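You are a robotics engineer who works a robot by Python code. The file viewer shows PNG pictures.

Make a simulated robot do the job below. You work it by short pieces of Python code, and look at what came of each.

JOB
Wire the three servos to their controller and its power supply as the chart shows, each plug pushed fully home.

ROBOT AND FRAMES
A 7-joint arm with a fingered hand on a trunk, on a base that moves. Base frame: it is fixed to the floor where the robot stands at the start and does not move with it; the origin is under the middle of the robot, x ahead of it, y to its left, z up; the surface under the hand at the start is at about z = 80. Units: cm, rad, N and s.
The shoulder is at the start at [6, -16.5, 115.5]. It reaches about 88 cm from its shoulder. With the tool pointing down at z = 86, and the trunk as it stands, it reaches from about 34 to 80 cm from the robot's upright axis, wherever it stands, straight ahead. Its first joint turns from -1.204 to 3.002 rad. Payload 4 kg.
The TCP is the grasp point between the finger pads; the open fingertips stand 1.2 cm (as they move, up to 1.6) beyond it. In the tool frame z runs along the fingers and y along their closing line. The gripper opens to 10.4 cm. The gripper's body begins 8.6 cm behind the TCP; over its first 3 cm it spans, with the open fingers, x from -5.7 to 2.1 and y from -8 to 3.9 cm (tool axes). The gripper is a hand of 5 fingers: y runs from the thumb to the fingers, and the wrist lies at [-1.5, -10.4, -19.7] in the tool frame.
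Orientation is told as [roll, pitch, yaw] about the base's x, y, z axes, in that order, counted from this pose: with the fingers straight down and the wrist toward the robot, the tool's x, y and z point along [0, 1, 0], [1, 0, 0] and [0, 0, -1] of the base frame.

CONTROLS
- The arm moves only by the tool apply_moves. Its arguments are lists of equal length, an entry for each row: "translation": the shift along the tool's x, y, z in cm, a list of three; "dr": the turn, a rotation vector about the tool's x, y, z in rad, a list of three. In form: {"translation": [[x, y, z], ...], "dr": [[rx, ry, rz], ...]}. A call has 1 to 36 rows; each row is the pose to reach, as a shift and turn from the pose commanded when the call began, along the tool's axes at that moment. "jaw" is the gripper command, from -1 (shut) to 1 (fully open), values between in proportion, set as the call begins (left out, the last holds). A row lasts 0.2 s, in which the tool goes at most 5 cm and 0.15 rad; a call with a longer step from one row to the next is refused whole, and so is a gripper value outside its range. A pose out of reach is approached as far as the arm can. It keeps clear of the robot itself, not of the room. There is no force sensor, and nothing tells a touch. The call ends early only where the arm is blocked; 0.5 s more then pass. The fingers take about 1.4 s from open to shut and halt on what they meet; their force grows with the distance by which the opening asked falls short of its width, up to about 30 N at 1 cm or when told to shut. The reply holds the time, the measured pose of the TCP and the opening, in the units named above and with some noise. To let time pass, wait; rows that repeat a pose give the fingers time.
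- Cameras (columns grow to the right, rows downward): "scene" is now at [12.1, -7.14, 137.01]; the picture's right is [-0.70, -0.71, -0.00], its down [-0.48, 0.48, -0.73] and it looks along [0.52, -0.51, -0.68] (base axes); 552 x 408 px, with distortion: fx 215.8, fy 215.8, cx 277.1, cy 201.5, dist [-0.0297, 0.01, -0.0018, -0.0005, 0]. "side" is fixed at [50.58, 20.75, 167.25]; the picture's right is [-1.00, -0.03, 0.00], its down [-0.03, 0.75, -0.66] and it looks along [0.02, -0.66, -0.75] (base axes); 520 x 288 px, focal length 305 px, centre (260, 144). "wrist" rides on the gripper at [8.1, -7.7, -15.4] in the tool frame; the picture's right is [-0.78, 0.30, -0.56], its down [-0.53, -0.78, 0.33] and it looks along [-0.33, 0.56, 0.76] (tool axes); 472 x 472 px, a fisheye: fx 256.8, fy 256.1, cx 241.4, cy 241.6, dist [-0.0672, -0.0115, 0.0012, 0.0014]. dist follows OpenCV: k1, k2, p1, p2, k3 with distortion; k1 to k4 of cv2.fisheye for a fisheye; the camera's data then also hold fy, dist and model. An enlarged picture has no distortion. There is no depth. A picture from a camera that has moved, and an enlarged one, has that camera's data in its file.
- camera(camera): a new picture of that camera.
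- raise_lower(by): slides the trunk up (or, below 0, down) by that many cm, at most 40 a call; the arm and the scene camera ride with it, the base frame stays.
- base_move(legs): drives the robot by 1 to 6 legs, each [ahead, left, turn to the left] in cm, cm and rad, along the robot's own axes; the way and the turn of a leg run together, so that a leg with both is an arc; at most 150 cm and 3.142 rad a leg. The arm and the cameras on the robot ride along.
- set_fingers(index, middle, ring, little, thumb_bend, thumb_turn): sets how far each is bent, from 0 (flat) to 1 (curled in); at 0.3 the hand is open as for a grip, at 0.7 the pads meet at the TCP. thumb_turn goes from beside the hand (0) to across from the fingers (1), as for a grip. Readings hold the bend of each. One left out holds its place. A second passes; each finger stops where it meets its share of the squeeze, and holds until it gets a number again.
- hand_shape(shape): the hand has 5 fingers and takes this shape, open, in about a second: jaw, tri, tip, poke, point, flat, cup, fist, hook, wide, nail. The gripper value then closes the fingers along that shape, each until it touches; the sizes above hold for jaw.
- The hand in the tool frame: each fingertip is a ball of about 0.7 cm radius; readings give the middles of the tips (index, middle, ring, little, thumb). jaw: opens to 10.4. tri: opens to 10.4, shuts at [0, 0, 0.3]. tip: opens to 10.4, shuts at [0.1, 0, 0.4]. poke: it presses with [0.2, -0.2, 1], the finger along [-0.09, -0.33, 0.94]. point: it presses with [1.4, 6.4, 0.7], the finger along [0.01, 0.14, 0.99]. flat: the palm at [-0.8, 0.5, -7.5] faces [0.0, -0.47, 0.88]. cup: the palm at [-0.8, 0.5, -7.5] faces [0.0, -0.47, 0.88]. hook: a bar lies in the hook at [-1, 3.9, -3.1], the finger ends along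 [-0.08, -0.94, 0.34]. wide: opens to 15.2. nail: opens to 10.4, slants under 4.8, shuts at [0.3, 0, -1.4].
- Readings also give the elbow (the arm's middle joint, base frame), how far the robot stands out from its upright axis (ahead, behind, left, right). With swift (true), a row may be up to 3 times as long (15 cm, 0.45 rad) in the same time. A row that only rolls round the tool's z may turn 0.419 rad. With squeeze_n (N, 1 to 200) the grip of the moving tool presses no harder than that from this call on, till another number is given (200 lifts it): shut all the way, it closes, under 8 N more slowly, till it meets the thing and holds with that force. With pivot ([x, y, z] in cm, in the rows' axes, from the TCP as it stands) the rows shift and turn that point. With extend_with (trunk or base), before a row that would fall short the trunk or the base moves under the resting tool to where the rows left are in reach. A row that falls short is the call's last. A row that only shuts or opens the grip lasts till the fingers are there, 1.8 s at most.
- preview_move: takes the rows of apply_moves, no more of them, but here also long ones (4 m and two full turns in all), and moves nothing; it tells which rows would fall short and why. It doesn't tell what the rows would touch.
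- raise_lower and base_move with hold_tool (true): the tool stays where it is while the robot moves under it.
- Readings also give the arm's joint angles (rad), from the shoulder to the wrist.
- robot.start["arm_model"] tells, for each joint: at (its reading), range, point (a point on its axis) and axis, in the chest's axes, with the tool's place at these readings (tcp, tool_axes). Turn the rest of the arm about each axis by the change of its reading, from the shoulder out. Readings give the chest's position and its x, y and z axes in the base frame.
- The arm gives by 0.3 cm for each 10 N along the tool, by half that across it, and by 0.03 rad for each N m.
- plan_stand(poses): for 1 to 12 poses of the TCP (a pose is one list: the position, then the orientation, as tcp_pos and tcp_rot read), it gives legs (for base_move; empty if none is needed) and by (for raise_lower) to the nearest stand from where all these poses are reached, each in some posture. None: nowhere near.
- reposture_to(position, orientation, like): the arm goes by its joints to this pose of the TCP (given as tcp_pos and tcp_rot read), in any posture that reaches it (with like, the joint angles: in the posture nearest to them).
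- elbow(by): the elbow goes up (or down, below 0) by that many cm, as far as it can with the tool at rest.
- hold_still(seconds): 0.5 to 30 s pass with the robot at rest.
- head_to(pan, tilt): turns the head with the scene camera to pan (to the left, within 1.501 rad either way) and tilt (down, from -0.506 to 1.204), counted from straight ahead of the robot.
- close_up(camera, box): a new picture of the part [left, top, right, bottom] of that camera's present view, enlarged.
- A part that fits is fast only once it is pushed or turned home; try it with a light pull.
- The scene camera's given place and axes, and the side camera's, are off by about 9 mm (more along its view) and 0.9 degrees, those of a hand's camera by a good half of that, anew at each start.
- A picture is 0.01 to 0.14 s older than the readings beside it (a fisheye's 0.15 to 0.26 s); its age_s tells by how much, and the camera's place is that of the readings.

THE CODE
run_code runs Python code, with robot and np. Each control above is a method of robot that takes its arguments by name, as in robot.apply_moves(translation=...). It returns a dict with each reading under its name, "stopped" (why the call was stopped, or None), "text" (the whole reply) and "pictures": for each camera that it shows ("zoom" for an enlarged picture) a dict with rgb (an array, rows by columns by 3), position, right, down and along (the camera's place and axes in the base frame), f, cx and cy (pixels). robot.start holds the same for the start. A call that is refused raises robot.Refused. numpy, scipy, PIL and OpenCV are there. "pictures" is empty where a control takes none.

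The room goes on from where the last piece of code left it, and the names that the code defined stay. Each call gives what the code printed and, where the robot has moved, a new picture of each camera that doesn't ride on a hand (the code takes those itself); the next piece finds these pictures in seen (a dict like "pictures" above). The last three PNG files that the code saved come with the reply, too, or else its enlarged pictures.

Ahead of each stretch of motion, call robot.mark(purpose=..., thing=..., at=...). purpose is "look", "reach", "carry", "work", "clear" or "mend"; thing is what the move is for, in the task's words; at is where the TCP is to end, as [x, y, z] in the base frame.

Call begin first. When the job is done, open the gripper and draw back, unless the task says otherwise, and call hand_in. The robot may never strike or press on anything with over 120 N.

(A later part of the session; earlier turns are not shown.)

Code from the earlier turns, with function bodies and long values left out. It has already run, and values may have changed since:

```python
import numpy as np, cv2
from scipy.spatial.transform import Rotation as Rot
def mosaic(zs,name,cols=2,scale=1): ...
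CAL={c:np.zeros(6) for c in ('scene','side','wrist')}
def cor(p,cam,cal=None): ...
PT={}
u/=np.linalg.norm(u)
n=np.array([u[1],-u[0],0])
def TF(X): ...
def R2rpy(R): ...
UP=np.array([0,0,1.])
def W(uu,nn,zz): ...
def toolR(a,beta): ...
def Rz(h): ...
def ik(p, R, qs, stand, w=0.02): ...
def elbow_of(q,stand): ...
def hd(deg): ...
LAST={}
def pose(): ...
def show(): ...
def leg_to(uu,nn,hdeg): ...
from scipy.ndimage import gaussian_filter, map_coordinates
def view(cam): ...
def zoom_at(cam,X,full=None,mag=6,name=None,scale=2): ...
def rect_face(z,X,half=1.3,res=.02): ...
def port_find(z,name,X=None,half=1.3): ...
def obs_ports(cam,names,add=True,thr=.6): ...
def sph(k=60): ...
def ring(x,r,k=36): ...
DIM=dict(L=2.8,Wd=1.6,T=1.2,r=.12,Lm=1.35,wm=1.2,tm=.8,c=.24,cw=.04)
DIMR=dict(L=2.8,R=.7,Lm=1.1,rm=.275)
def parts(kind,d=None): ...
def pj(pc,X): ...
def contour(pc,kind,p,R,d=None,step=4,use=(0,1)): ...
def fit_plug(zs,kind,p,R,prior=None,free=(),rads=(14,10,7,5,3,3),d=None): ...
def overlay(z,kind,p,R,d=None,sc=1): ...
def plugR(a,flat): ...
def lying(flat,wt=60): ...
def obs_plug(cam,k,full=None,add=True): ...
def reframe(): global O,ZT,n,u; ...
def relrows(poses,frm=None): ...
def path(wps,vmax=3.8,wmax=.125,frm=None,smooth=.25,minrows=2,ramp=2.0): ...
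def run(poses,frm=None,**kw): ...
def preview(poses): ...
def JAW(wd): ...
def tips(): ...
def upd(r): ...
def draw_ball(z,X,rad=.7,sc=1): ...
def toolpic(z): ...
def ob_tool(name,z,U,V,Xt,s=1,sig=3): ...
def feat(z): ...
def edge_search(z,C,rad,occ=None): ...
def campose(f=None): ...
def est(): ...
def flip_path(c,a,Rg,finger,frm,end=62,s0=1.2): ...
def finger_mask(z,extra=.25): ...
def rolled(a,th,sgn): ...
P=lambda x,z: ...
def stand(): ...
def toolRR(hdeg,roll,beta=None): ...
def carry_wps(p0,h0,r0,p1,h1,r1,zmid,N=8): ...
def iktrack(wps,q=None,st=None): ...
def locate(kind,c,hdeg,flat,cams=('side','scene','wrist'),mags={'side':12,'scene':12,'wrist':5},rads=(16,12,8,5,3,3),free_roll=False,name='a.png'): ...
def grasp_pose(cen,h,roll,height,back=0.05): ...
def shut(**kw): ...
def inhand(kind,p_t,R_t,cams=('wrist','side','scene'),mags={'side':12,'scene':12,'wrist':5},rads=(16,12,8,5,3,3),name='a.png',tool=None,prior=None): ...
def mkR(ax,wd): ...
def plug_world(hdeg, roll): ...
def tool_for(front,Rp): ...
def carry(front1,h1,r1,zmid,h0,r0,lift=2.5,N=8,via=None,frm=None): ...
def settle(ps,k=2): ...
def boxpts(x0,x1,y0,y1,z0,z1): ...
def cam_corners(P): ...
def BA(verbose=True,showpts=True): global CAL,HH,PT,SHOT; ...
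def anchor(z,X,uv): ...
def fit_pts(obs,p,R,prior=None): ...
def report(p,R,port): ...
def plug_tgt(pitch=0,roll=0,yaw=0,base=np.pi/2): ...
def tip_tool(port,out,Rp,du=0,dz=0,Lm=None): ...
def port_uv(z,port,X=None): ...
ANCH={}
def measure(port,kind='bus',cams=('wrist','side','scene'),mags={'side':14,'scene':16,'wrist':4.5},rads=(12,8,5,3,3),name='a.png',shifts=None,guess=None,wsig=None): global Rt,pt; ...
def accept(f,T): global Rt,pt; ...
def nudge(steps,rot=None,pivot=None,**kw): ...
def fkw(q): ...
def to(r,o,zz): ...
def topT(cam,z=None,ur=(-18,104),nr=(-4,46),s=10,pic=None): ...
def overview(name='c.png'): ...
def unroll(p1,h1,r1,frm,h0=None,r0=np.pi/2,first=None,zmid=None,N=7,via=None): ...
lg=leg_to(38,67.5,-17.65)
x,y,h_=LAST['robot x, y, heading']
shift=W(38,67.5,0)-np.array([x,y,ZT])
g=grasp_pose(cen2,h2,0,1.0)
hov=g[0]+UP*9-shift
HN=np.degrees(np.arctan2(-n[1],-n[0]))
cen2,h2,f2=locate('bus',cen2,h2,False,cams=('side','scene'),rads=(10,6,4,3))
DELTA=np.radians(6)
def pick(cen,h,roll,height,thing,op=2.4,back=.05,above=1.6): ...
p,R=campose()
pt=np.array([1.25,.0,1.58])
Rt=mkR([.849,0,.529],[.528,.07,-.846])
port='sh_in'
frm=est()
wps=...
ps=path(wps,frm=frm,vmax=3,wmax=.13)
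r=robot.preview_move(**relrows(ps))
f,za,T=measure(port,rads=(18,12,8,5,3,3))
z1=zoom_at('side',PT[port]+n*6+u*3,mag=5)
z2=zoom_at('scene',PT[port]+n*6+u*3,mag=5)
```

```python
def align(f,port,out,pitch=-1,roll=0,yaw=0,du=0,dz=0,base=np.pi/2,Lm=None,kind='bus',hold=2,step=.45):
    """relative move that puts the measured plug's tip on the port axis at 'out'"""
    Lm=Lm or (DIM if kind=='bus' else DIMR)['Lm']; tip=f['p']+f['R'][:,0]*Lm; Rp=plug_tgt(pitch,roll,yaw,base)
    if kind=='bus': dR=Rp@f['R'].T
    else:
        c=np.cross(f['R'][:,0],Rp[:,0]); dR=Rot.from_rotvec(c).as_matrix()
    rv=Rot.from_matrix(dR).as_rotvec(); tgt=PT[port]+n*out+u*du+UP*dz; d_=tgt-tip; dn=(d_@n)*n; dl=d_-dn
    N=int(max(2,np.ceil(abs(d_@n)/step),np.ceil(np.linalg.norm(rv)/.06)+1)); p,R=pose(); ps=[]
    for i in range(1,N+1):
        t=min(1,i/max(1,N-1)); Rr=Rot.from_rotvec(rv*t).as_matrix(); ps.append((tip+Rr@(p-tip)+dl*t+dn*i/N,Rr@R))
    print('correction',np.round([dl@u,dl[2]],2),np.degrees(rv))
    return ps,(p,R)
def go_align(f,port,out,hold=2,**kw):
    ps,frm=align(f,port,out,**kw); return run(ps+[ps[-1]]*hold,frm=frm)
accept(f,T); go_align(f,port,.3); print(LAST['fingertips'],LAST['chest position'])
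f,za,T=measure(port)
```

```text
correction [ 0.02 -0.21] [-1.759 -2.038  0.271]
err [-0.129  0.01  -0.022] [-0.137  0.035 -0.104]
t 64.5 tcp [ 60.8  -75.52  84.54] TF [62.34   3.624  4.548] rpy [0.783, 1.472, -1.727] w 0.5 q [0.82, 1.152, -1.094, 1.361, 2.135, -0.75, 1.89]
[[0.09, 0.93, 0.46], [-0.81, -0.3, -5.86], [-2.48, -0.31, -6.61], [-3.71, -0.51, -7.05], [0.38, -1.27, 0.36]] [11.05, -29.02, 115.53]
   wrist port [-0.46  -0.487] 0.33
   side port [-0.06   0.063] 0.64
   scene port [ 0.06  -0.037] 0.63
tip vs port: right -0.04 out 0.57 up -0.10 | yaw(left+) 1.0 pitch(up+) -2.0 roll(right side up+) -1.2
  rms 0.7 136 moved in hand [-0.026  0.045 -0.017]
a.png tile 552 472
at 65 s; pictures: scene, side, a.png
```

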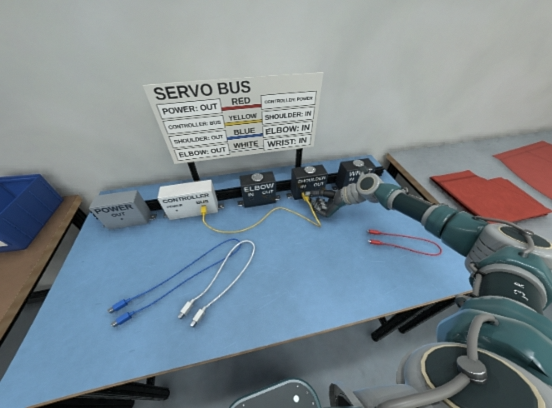

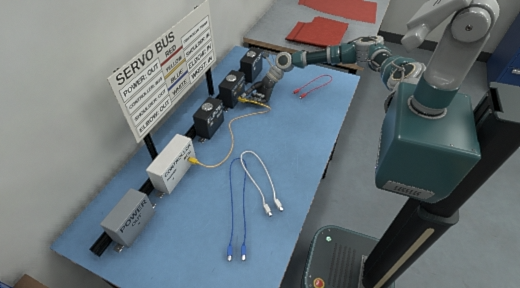

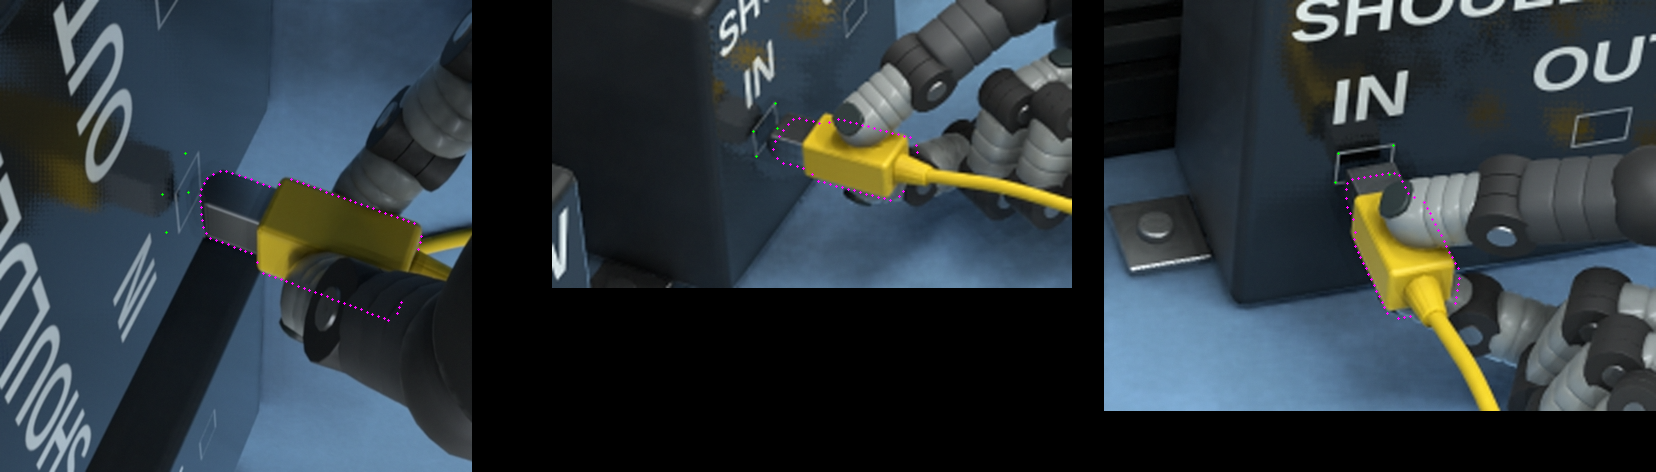

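```python
def port_shift(z,port,rad_cm=.5):
    pc=cor(z,z['cam']); X=PT[port]; sc=pc['f']/((X-pc['position'])@pc['along']); rad=int(rad_cm*sc)
    if 'pow' in port: t=np.arange(60)*np.pi/30; A=np.stack([np.cos(t),np.sin(t)],1)*.345; Nn=A/.345
    else:
        hw,hh=(.68,.485) if port!='con_bus' else (.67,.475); t=np.linspace(-.92,.92,18); t2=np.linspace(-.9,.9,13)
        A=np.vstack([np.c_[t*hw,t*0+hh],np.c_[t*hw,t*0-hh],np.c_[t2*0+hw,t2*hh],np.c_[t2*0-hw,t2*hh]]); Nn=np.vstack([[[0,1]]*18,[[0,-1]]*18,[[1,0]]*13,[[-1,0]]*13])
    P3=lambda a:X+a[:,:1]*u+a[:,1:]*UP
    q=pj(pc,P3(A)); tg=pj(pc,P3(A+.01*np.c_[-Nn[:,1],Nn[:,0]]))-q; nr=np.c_[tg[:,1],-tg[:,0]]; nr/=np.linalg.norm(nr,axis=1)[:,None]
    nr*=np.sign((nr*(pj(pc,P3(A+.01*Nn))-q)).sum(1))[:,None]
    g=gaussian_filter(z['rgb'].astype(np.float32).mean(2),.8); wd=max(2.2,.055*sc)
    def score(S):
        P=q[None]+S[:,None]; v=lambda o:map_coordinates(g,[P[...,1]+o*nr[:,1],P[...,0]+o*nr[:,0]],order=1,mode='nearest')
        r=(v(0)-np.maximum(v(wd),v(-wd))) if port not in('con_bus','pow_out','con_pow') else v(wd*.6)-v(-wd*.6)
        return np.tanh(np.maximum(r,0)/(15 if port not in('con_bus','pow_out','con_pow') else 50)).mean(1)
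    S=np.stack(np.meshgrid(np.arange(-rad,rad+1.),np.arange(-rad,rad+1.)),-1).reshape(-1,2); s=score(S)-.03*(S**2).sum(1)/rad**2; b=S[s.argmax()]
    S=b+np.stack(np.meshgrid(np.arange(-1.5,1.6,.15),np.arange(-1.5,1.6,.15)),-1).reshape(-1,2); s=score(S); w_=np.maximum(0,s-s.max()*.93); b=(S*w_[:,None]).sum(0)/w_.sum()
    return b,float(s.max()),sc
def measure(port,kind='bus',cams=('wrist','side','scene'),mags={'side':14,'scene':16,'wrist':4.5},rads=(14,10,6,4,3,3),name='a.png',guess=None,thr=.2):
    p,R=campose(); p1,R1=pose(); pe=(p+p1)/2; fr,Rp=guess or (pe+R@pt,R@Rt); za=[]
    for cm in cams:
        z=zoom_at(cm,(fr+PT[port])/2+n*.6,mag=mags[cm]); sh,s,sc=port_shift(z,port,.5 if cm=='wrist' else .3); z=dict(z)
        if s>thr: ANCH[cm,port]=sh/sc
        else: sh=ANCH.get((cm,port),np.zeros(2))*sc*(cm!='wrist')
        z['cx']+=sh[0]; z['cy']+=sh[1]; print('  ',cm,'shift cm',sh/sc,round(s,2)); za.append(finger_mask(z,.1))
    f=fit_plug(za,kind,fr,Rp,rads=rads); (report if kind=='bus' else report_r)(f['p'],f['R'],port); print('  rms',round(f['rms'],2),f['n'],'moved in hand',R.T@(f['p']-pe)-pt)
    ims=[]
    for z in za:
        im=overlay(z,kind,f['p'],f['R']); pc=cor(z,z['cam'])
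        pts=[sx*.68*u+sz*.48*UP for sx in(-1,1) for sz in(-1,1)] if kind=='bus' else [.35*(np.cos(t)*u+np.sin(t)*UP) for t in np.arange(8)*np.pi/4]
        for q in pj(pc,PT[port]+np.array(pts)): cv2.circle(im,tuple(q.round().astype(int)),1,(0,255,0),-1)
        ims.append(im)
    if name: mosaic(ims,name,3,1 if len(ims)>2 else 1.6)
    return f,za,(pe,R)
f,za,T=measure(port)
```

```text
wrist shift cm [ 0.241 -0.016] 0.71
   side shift cm [-0.03  -0.014] 0.48
   scene shift cm [0.054 0.025] 0.65
tip vs port: right -0.04 out 0.35 up 0.01 | yaw(left+) -0.0 pitch(up+) -1.4 roll(right side up+) -0.9
  rms 0.62 157 moved in hand [ 0.162 -0.043  0.112]
a.png tile 552 472
at 65 s; pictures: a.png
```

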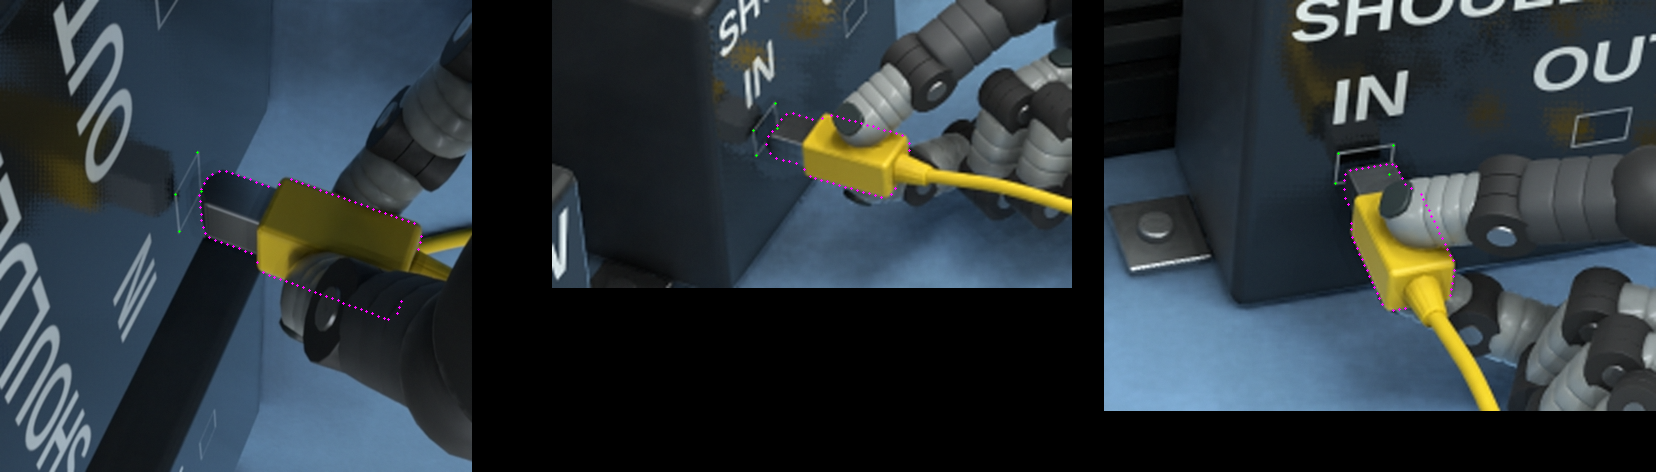

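```python
def fq(): 
    p,R=pose(); p2,_=campose(); return 'tcp n %.2f / %.2f chest n %.2f scene n %.2f tips %s'%(TF(p)[1],TF(p2)[1],TF(LAST['chest position'])[1],TF(view('scene')['position'])[1],[LAST['fingertips'][0],LAST['fingertips'][4]])
robot.mark(purpose='work',thing='push the yellow plug into SHOULDER: IN',at=[float(v) for v in pose()[0]-n*1.3])
print(fq()); accept(f,T); c=u*.03
nudge([c-n*.2,c-n*.45,c-n*.7,c-n*.95,c-n*1.05,c-n*1.05,c-n*1.05]); print(fq())
f,za,T=measure(port)
```

```text
tcp n 3.62 / 3.76 chest n 67.28 scene n 53.21 tips [[0.09, 0.93, 0.46], [0.38, -1.27, 0.36]]
err [-0.16   0.055  0.05 ] [0.007 0.045 0.055]
t 66.2 tcp [ 61.6  -75.89  84.59] TF [62.38   2.743  4.598] rpy [0.775, 1.472, -1.734] w 0.44 q [0.836, 1.122, -1.091, 1.312, 2.131, -0.775, 1.88]
tcp n 2.74 / 2.65 chest n 67.38 scene n 53.33 tips [[0.09, 0.93, 0.46], [0.15, -1.09, 0.3]]
   wrist shift cm [ 0.045 -0.142] 0.33
   side shift cm [-0.043  0.003] 0.36
   scene shift cm [0.048 0.021] 0.56
tip vs port: right -0.01 out -0.46 up 0.00 | yaw(left+) 1.7 pitch(up+) 0.2 roll(right side up+) -0.9
  rms 0.69 138 moved in hand [-0.189  0.025 -0.046]
a.png tile 552 472
at 66 s; pictures: scene, side, a.png
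```

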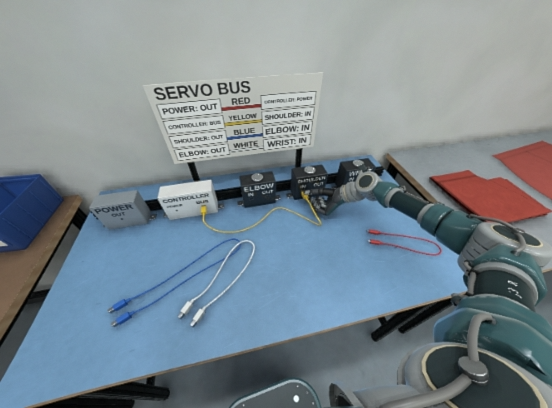

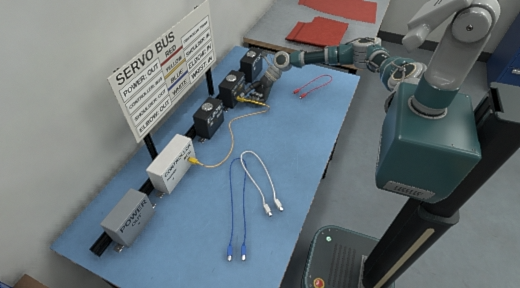

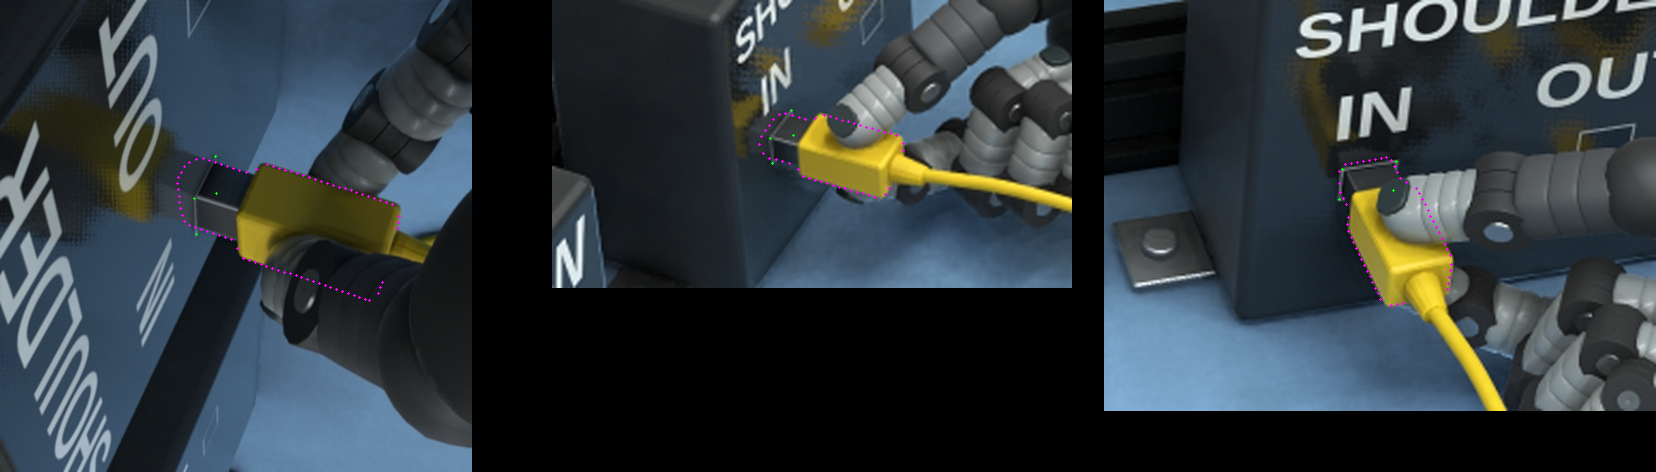

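```python
accept(f,T); c=-u*.04
nudge([c-n*.15,c-n*.3,c-n*.3,c-n*.3]); print(fq())
f,za,T=measure(port)
```

```text
err [ 0.057 -0.143 -0.16 ] [-0.06  -0.013  0.058]
t 67.1 tcp [ 61.95 -76.11  84.43] TF [62.451  2.336  4.438] rpy [0.779, 1.471, -1.729] w 0.43 q [0.84, 1.114, -1.089, 1.3, 2.129, -0.782, 1.876]
tcp n 2.34 / 2.45 chest n 67.39 scene n 53.33 tips [[0.09, 0.93, 0.46], [0.18, -0.98, 0.26]]
   wrist shift cm [0.042 0.023] 0.28
   side shift cm [-0.031 -0.009] 0.36
   scene shift cm [0.043 0.014] 0.54
tip vs port: right 0.00 out -0.72 up 0.02 | yaw(left+) 1.8 pitch(up+) 0.8 roll(right side up+) -1.6
  rms 0.78 151 moved in hand [-0.032 -0.01  -0.027]
a.png tile 552 472
at 67 s; pictures: scene, side, a.png
```

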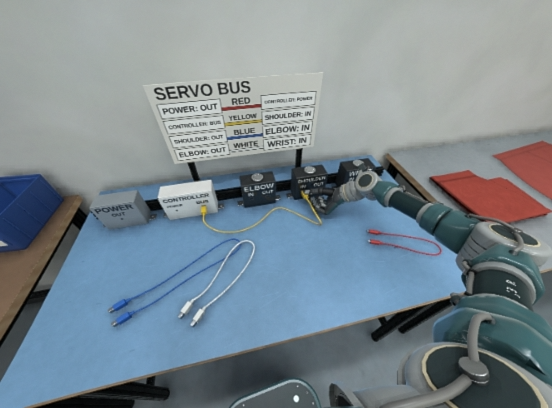

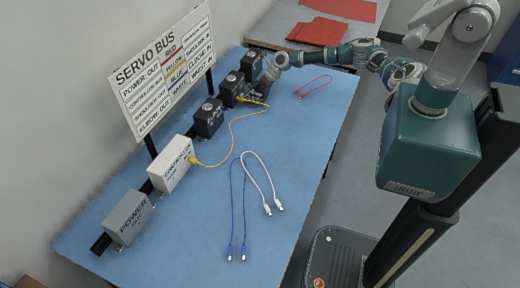

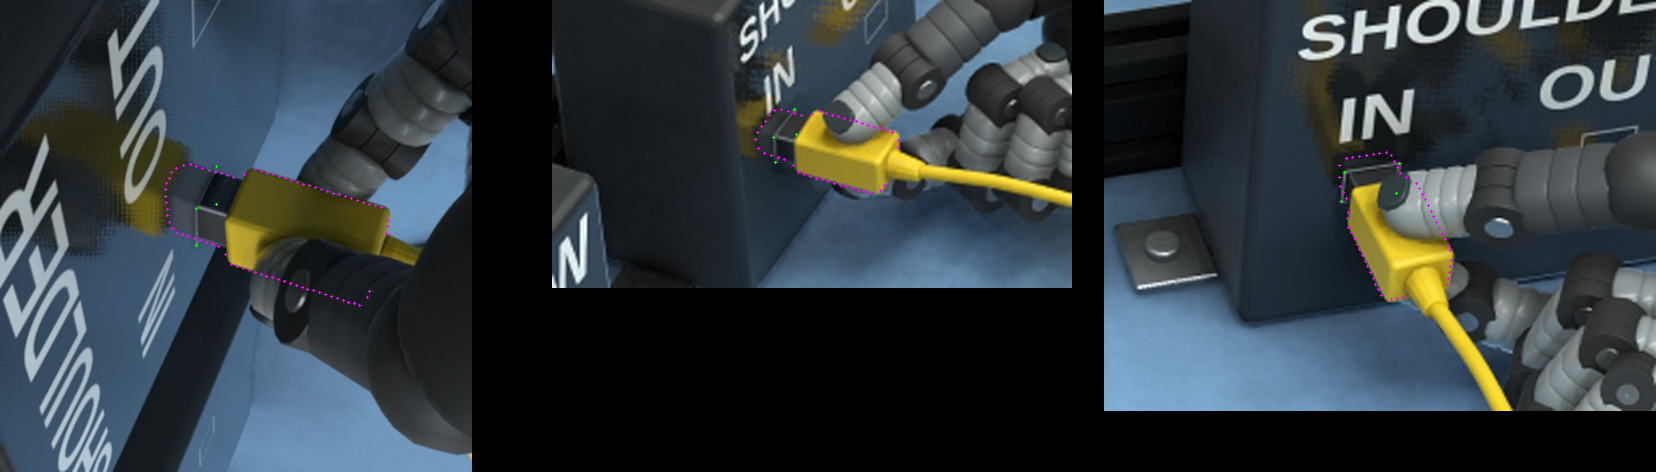

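```python
accept(f,T); c=-u*.1
nudge([c*.5-n*.25,c-n*.5,c-n*.7,c-n*.75,c-n*.75]); print(fq())
f,za,T=measure(port)
zw=zoom_at('wrist',PT[port]+n*1,mag=6,name='b.png')
```

```text
err [-0.552  0.012  0.03 ] [0.205 0.175 0.334]
t 68.2 tcp [ 62.13 -76.29  84.46] TF [62.549  2.101  4.468] rpy [0.742, 1.474, -1.76] w 0.44 q [0.85, 1.096, -1.089, 1.271, 2.126, -0.801, 1.871]
tcp n 2.10 / 2.07 chest n 67.52 scene n 53.56 tips [[0.11, 1.15, 0.34], [0.08, -0.98, 0.27]]
   wrist shift cm [ 0.066 -0.181] 0.27
   side shift cm [-0.034 -0.004] 0.33
   scene shift cm [0.045 0.023] 0.51
tip vs port: right -0.00 out -0.93 up -0.00 | yaw(left+) 3.0 pitch(up+) 2.4 roll(right side up+) 0.7
  rms 0.79 137 moved in hand [-0.128 -0.056  0.031]
a.png tile 552 472
at 68 s; pictures: scene, side, a.png, b.png
```

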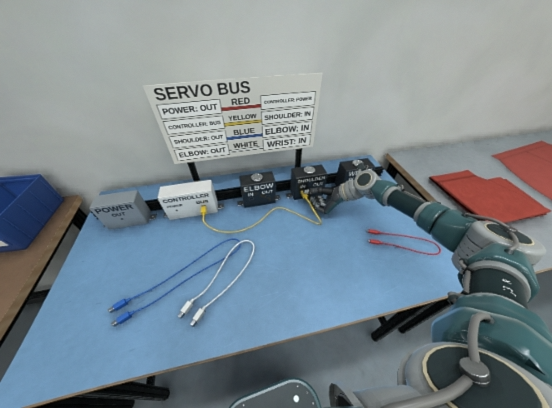

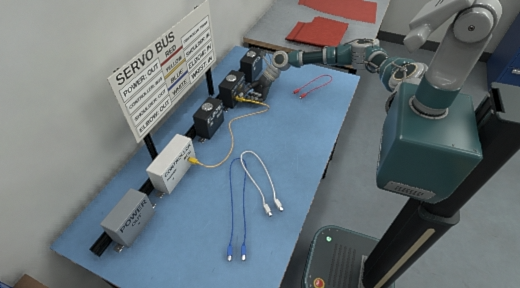

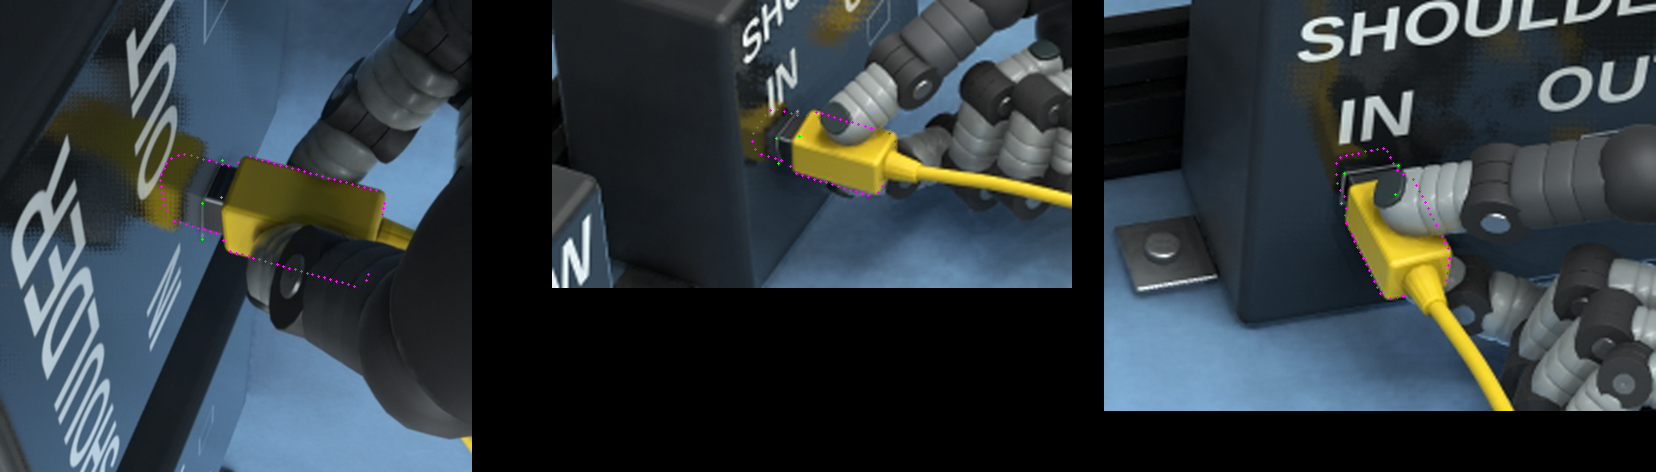

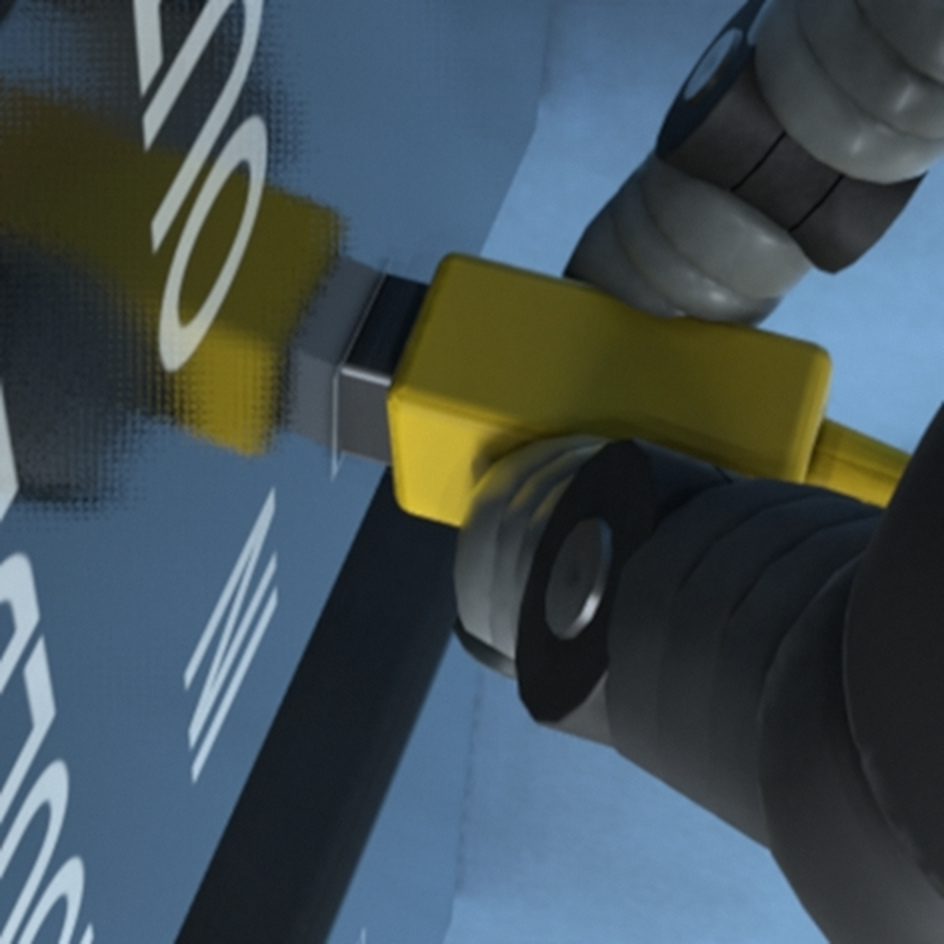

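```python
robot.mark(purpose='work',thing='check the yellow plug with a light pull',at=[float(v) for v in pose()[0]+n*.2])
accept(f,T); c=u*.02
nudge([c*.5+n*.4,c+n*.75,c+n*.9,c+n*.9,c+n*.9]); print(fq())
f,za,T=measure(port)
```

```text
err [0.661 0.028 0.13 ] [-0.024 -0.131 -0.223]
t 69.7 tcp [ 61.95 -75.94  84.59] TF [62.293  2.4    4.598] rpy [0.766, 1.474, -1.74] w 0.44 q [0.84, 1.115, -1.087, 1.307, 2.122, -0.778, 1.887]
tcp n 2.40 / 2.42 chest n 67.36 scene n 53.21 tips [[0.26, 1.11, 0.4], [0.33, -1.1, 0.28]]
   wrist shift cm [ 0.213 -0.098] 0.28
   side shift cm [-0.02  -0.023] 0.36
   scene shift cm [0.04  0.022] 0.39
tip vs port: right -0.02 out -0.59 up -0.00 | yaw(left+) 0.2 pitch(up+) -0.7 roll(right side up+) -3.1
  rms 0.8 136 moved in hand [ 0.051  0.065 -0.14 ]
a.png tile 552 472
at 70 s; pictures: scene, side, a.png
```

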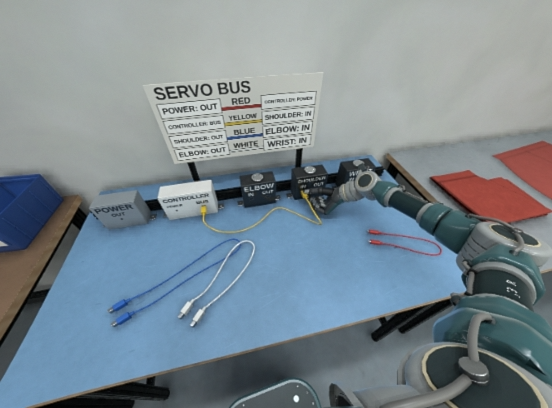

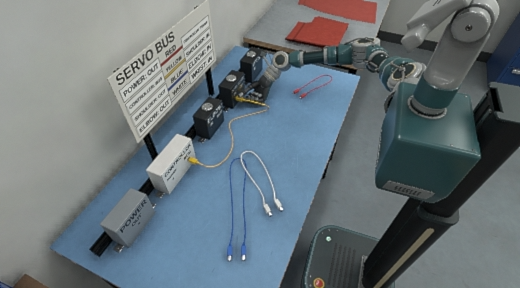

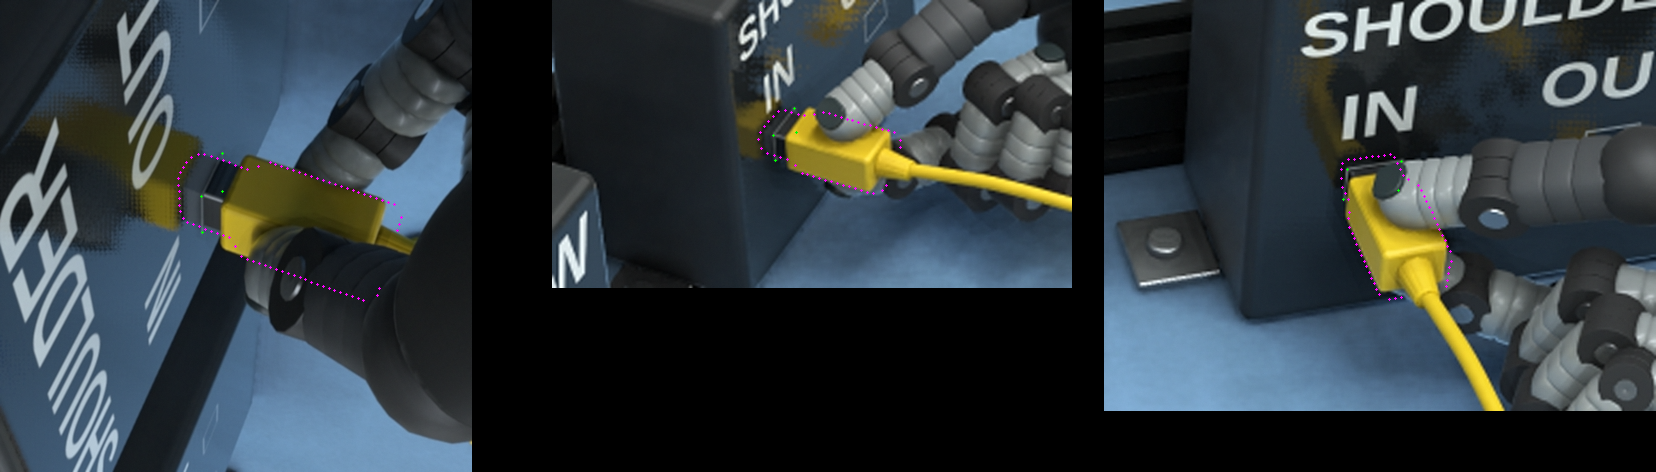

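```python
_fit=fit_plug
def edge_score(zs,kind,p,R):
    s=[]
    for z in zs:
        C=contour(cor(z,z['cam']),kind,p,R,use=(0,)); E,ok,g=edge_search(z,C,2); m=np.ones(len(C),bool)
        if z.get('mask') is not None: H,Wd=z['mask'].shape; m=z['mask'][np.clip(C[:,5].astype(int),0,H-1),np.clip(C[:,4].astype(int),0,Wd-1)]==0
        s.append(np.minimum(g[m],40))
    return np.concatenate(s).mean()
def fit_plug(zs,kind,p,R,multi=(0,.35,-.35),**kw):
    fs=[_fit(zs,kind,p+R[:,0]*s,R,**kw) for s in multi]; sc=[edge_score(zs,kind,f['p'],f['R']) for f in fs]; return fs[int(np.argmax(sc))]
f,za,T=measure(port)
```

```text
wrist shift cm [ 0.214 -0.098] 0.27
   side shift cm [-0.02  -0.022] 0.36
   scene shift cm [0.04  0.022] 0.39
tip vs port: right -0.06 out -0.90 up -0.03 | yaw(left+) 0.9 pitch(up+) -0.8 roll(right side up+) 0.3
  rms 0.73 136 moved in hand [0.304 0.099 0.041]
a.png tile 552 472
at 70 s; pictures: a.png
```

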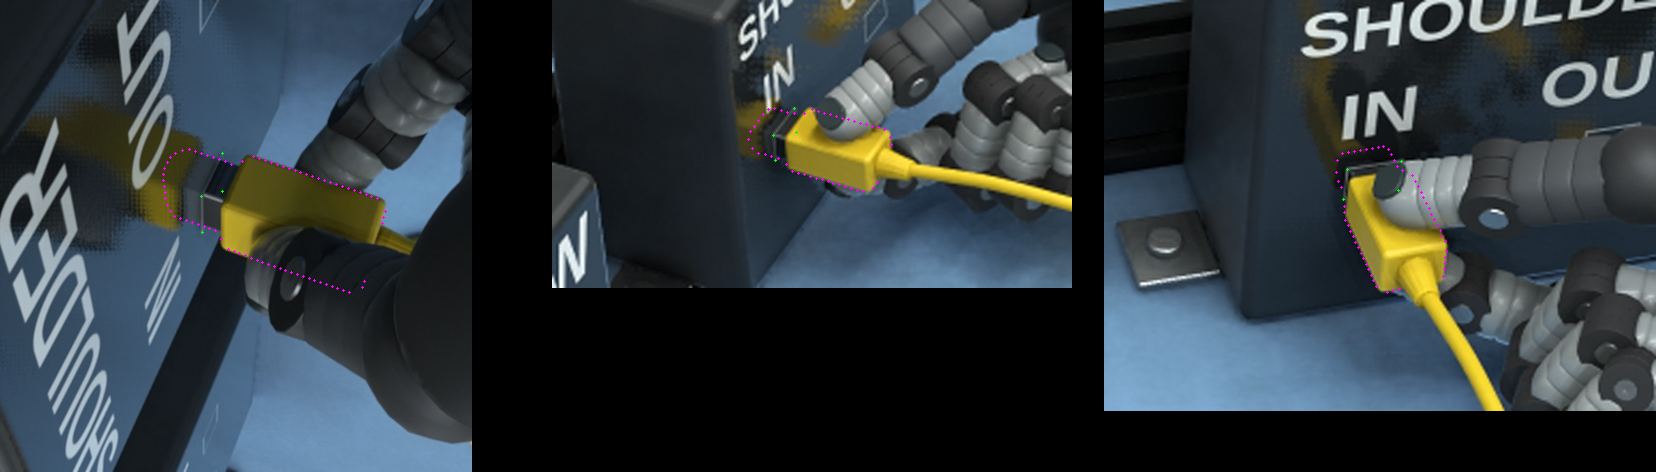

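```python
def release(thing,hov,h1,r1=0,zmid=12,via=None,unload=.1,op=2.6):
    p,R=pose(); frm=(p,R)
    wps=unroll(hov,h1,r1,frm,first=[n*1.0+u*1.6-n*unload,n*2.2+u*2.8+UP*1.2,n*3.5+u*3+UP*4],zmid=ZT+zmid,via=via)
    ps=[(p-n*unload,R),(p-n*unload+u*.1,R)]+path(wps,frm=(p-n*unload+u*.1,R),vmax=3.6,wmax=.135,smooth=.2)
    r=robot.preview_move(**relrows(ps[::-1][::2][::-1])); print(len(ps),r['text']); assert 'every row is in reach' in r['text']
    robot.mark(purpose='clear',thing=thing,at=[float(v) for v in hov])
    return run(ps,frm=frm,jaw=JAW(op))
cw,hw_,f=locate('bus',PT['w1'],118.4,False,cams=('side','scene'),rads=(10,6,4,3))
lg=leg_to(45.5,67.5,-17.4); x,y,h_=LAST['robot x, y, heading']; shift=W(45.5,67.5,0)-np.array([x,y,ZT]); print(lg,shift)
g=grasp_pose(cw,hw_,-DELTA,.95); hov=g[0]+UP*9-shift
q=iktrack(unroll(hov,hw_,0,pose(),first=[n*3.5+u*3+UP*4],zmid=ZT+12))
c=W(45.5,67.5,0); st=(c[0],c[1],np.radians(-17.4),115.5); iktrack([g],q,st)
```

```text
centre [ 50.249 -27.236  80.78 ] TF [21.649 31.676  0.788] heading 118.1 pitch -0.2 roll 90.2 rms 0.63 182
a.png tile 552 411
[-0.17785603709112824, -7.831657539051646, -0.0006872898470133282] [-2.509 -7.421  0.   ]
[65.  6.  9.] [ 0.81  1.27 -1.06  1.43  2.2  -0.81  1.88] 0.0 elbow [85. 48. 28.]
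[58. 10. 10.] [ 0.96  1.22 -1.11  1.58  1.92 -1.02  1.91] 0.0 elbow [84. 46. 29.]
[51. 13. 11.] [ 1.08  1.12 -1.16  1.72  1.72 -1.18  1.88] 0.0 elbow [82. 43. 29.]
[43. 17. 12.] [ 1.17  0.99 -1.21  1.86  1.56 -1.27  1.8 ] 0.0 elbow [79. 39. 28.]
[36. 21. 12.] [ 1.22  0.83 -1.27  1.97  1.4  -1.29  1.68] 0.0 elbow [76. 35. 28.]
[29. 25. 12.] [ 1.24  0.67 -1.33  2.03  1.25 -1.23  1.52] 0.0 elbow [71. 32. 27.]
[21. 28. 11.] [ 1.22  0.52 -1.39  2.04  1.12 -1.09  1.31] 0.0 elbow [66. 30. 25.]
[14. 32. 10.] [ 1.17  0.36 -1.45  1.96  1.08 -0.86  0.99] 0.0 elbow [61. 29. 23.]
[22. 31.  1.] [ 0.98  0.41 -1.53  1.87  0.87 -0.64  0.89] 0.0 elbow [70. 33. 18.]
at 70 s; pictures: a.png
```

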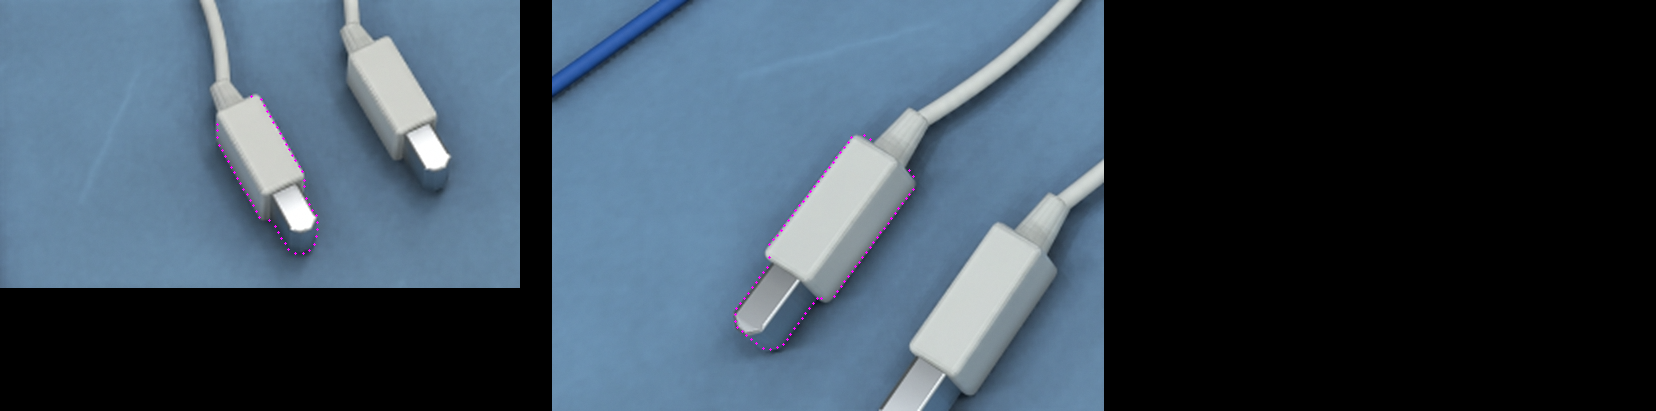

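```python
def release(thing,hov,h1,r1=0,zmid=14,via=None,unload=.1,op=2.6,lift=5.5):
    p,R=pose(); frm=(p,R)
    wps=unroll(hov,h1,r1,frm,first=[n*.8+u*1.7,n*1.8+u*2.9+UP*1.3,n*3+u*3+UP*lift],zmid=ZT+zmid,via=via)
    ps=[(p-n*unload,R),(p-n*unload+u*.1,R)]+path(wps,frm=(p-n*unload+u*.1,R),vmax=3.8,wmax=.135,smooth=.15)
    r=robot.preview_move(**relrows(ps[::-1][::2][::-1])); print(len(ps),r['text']); assert 'every row is in reach' in r['text']
    print([tuple((TF(a)-TF(p)).round(1)) for a,b in ps[:7]])
    robot.mark(purpose='clear',thing=thing,at=[float(v) for v in hov])
    return run(ps,frm=frm,jaw=JAW(op))
release('yellow plug in SHOULDER: IN',hov,hw_); print(TF(LAST['elbow']))
robot.mark(purpose='reach',thing='white cable, first plug',at=[float(v) for v in g[0]])
r=upd(robot.base_move(legs=[lg])); show(); print(LAST['robot x, y, heading'],TF(LAST['elbow']))
def seated(port,kind='bus',cams=('side','scene'),name='b.png'):
    d=DIM if kind=='bus' else DIMR; print('seated?',port)
    return measure(port,kind,cams=cams,guess=(PT[port]+n*(d['Lm']-.9),plug_tgt()),name=name,thr=.22)[0]
seated('sh_in'); overview()
```

```text
28 every row is in reach
fingertips at the last pose, as now bent (base frame): [[53.9, -19.2, 90.0], [54.7, -23.6, 94.9], [55.4, -25.2, 94.5], [55.9, -26.5, 94.4], [52.0, -20.2, 90.1]]
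[(np.float64(-0.0), np.float64(-0.1), np.float64(0.0)), (np.float64(0.1), np.float64(-0.1), np.float64(0.0)), (np.float64(1.1), np.float64(0.5), np.float64(0.1)), (np.float64(2.6), np.float64(1.8), np.float64(1.8)), (np.float64(2.7), np.float64(2.9), np.float64(4.8)), (np.float64(0.9), np.float64(4.1), np.float64(6.0)), (np.float64(-1.5), np.float64(5.3), np.float64(6.5))]
err [ 0.21  -0.15  -0.086] [ 0.052 -0.037 -0.259]
t 76.3 tcp [ 53.1  -20.19  90.14] TF [14.049 31.706 10.148] rpy [0.559, -0.001, 0.486] w 2.33 q [1.152, 0.365, -1.429, 1.962, 1.063, -0.883, 0.986]
[61.394 29.51  22.768]
t 77.9 tcp [ 50.66 -27.65  90.22] TF [21.877 31.139 10.228] rpy [0.559, -0.001, 0.484] w 2.33 q [1.152, 0.365, -1.429, 1.962, 1.063, -0.883, 0.986]
[8.74, -35.93, -0.3] [69.185 29.326 22.498]
seated? sh_in
   side shift cm [-0.029 -0.008] 0.36
   scene shift cm [0.077 0.028] 0.38
tip vs port: right -0.01 out -0.74 up 0.02 | yaw(left+) 0.5 pitch(up+) -3.2 roll(right side up+) -2.8
  rms 0.75 149 moved in hand [-45.683 -10.928 -22.908]
b.png tile 552 411
c.png tile 1220 500
at 78 s; pictures: scene, side, c.png
```

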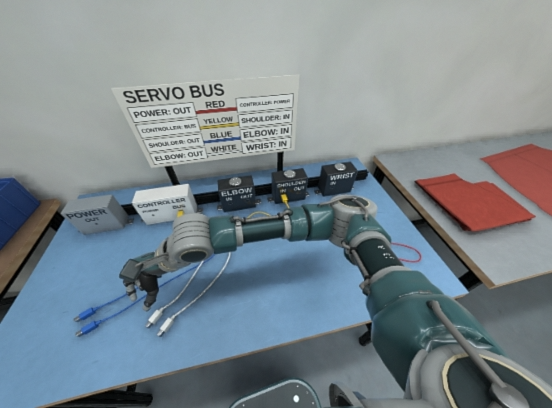

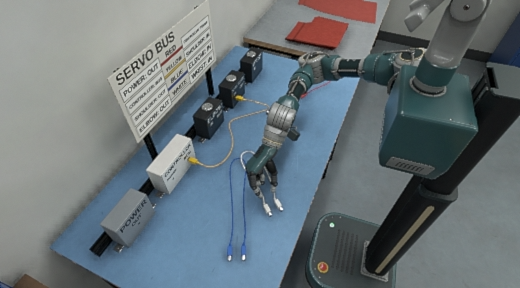

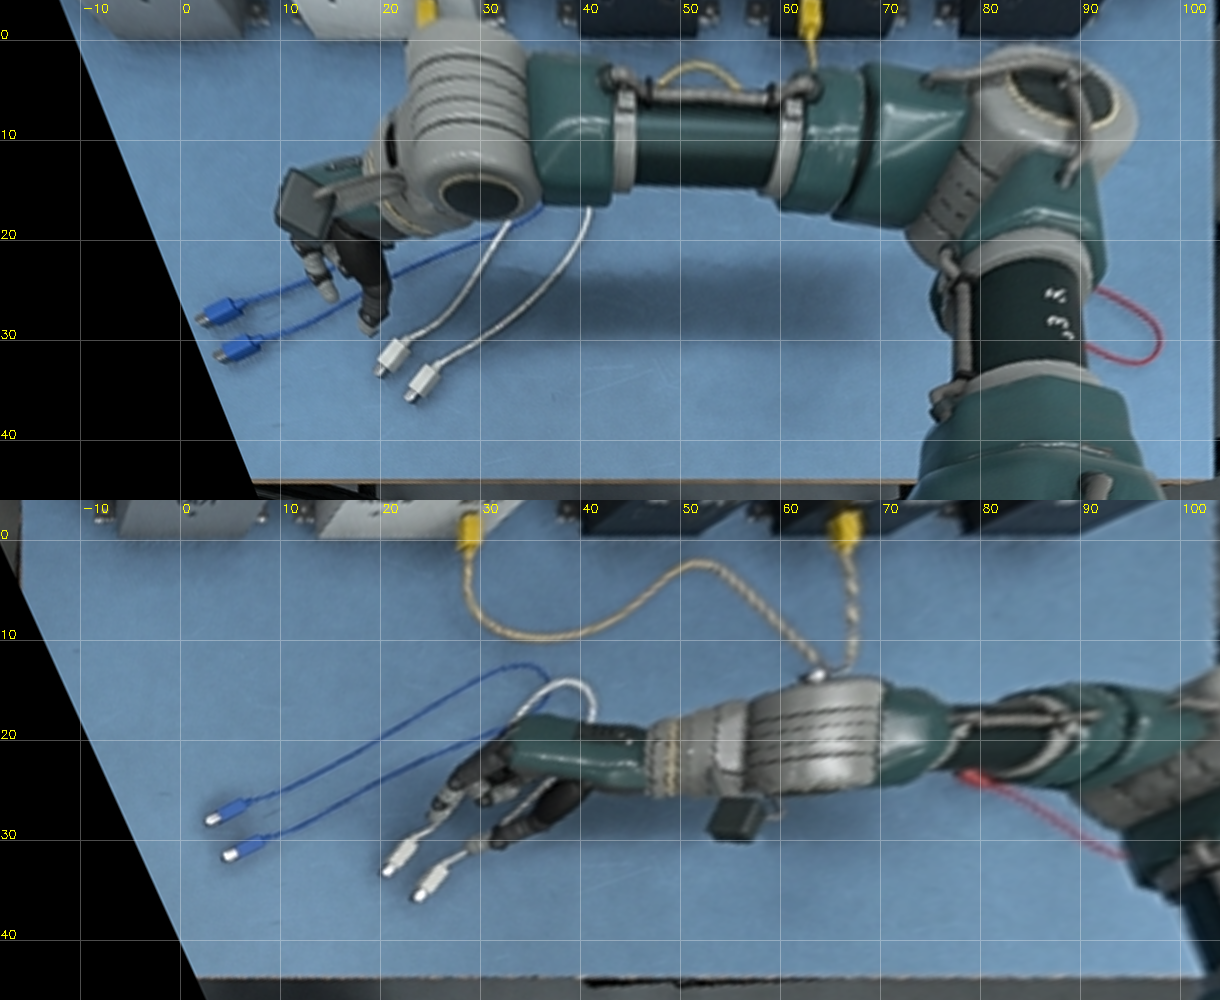

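```python
def seated(port,kind='bus',cams=('side','scene'),mags={'side':18,'scene':20,'wrist':6},show_=True):
    d=DIM if kind=='bus' else DIMR; za=[]; out=[]
    for cm in cams:
        z=zoom_at(cm,PT[port]+n*1.6,mag=mags[cm]); sh,s,sc=port_shift(z,port,.5 if cm=='wrist' else .15); z=dict(z)
        if s<.22: sh=ANCH.get((cm,port),np.zeros(2))*sc*(cm!='wrist')
        z['cx']+=sh[0]; z['cy']+=sh[1]; za.append(z)
    def pr(p,R):
        m=p+R[:,0]*.7-PT[port]; e=Rot.from_matrix(R@plug_tgt().T).as_rotvec(); return [m@u*300,m[2]*300,e@u*60,e[2]*60,e@n*200]
    for zs in [[z] for z in za]+[za]:
        f=fit_plug(zs,kind,PT[port]+n*.4,plug_tgt(),prior=pr,rads=(8,5,3,3),multi=(0,-.25)); out.append(round(float(-(f['p']+f['R'][:,0]*d['Lm']-PT[port])@n),2))
    print(port,'depth by',cams,'+ all:',out,'pitch',round(np.degrees(np.arcsin(f['R'][2,0])),1))
    return [overlay(z,kind,f['p'],f['R']) for z in za]+[z['rgb'] for z in za]
ims=seated('sh_in')+seated('con_bus',cams=('side',))
mosaic(ims,'a.png',2,1.3)
```

```text
sh_in depth by ('side', 'scene') + all: [0.89, 0.8, 0.79] pitch -3.8
con_bus depth by ('side',) + all: [0.85, 0.85] pitch 1.3
a.png tile 552 411
at 78 s; pictures: a.png
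```

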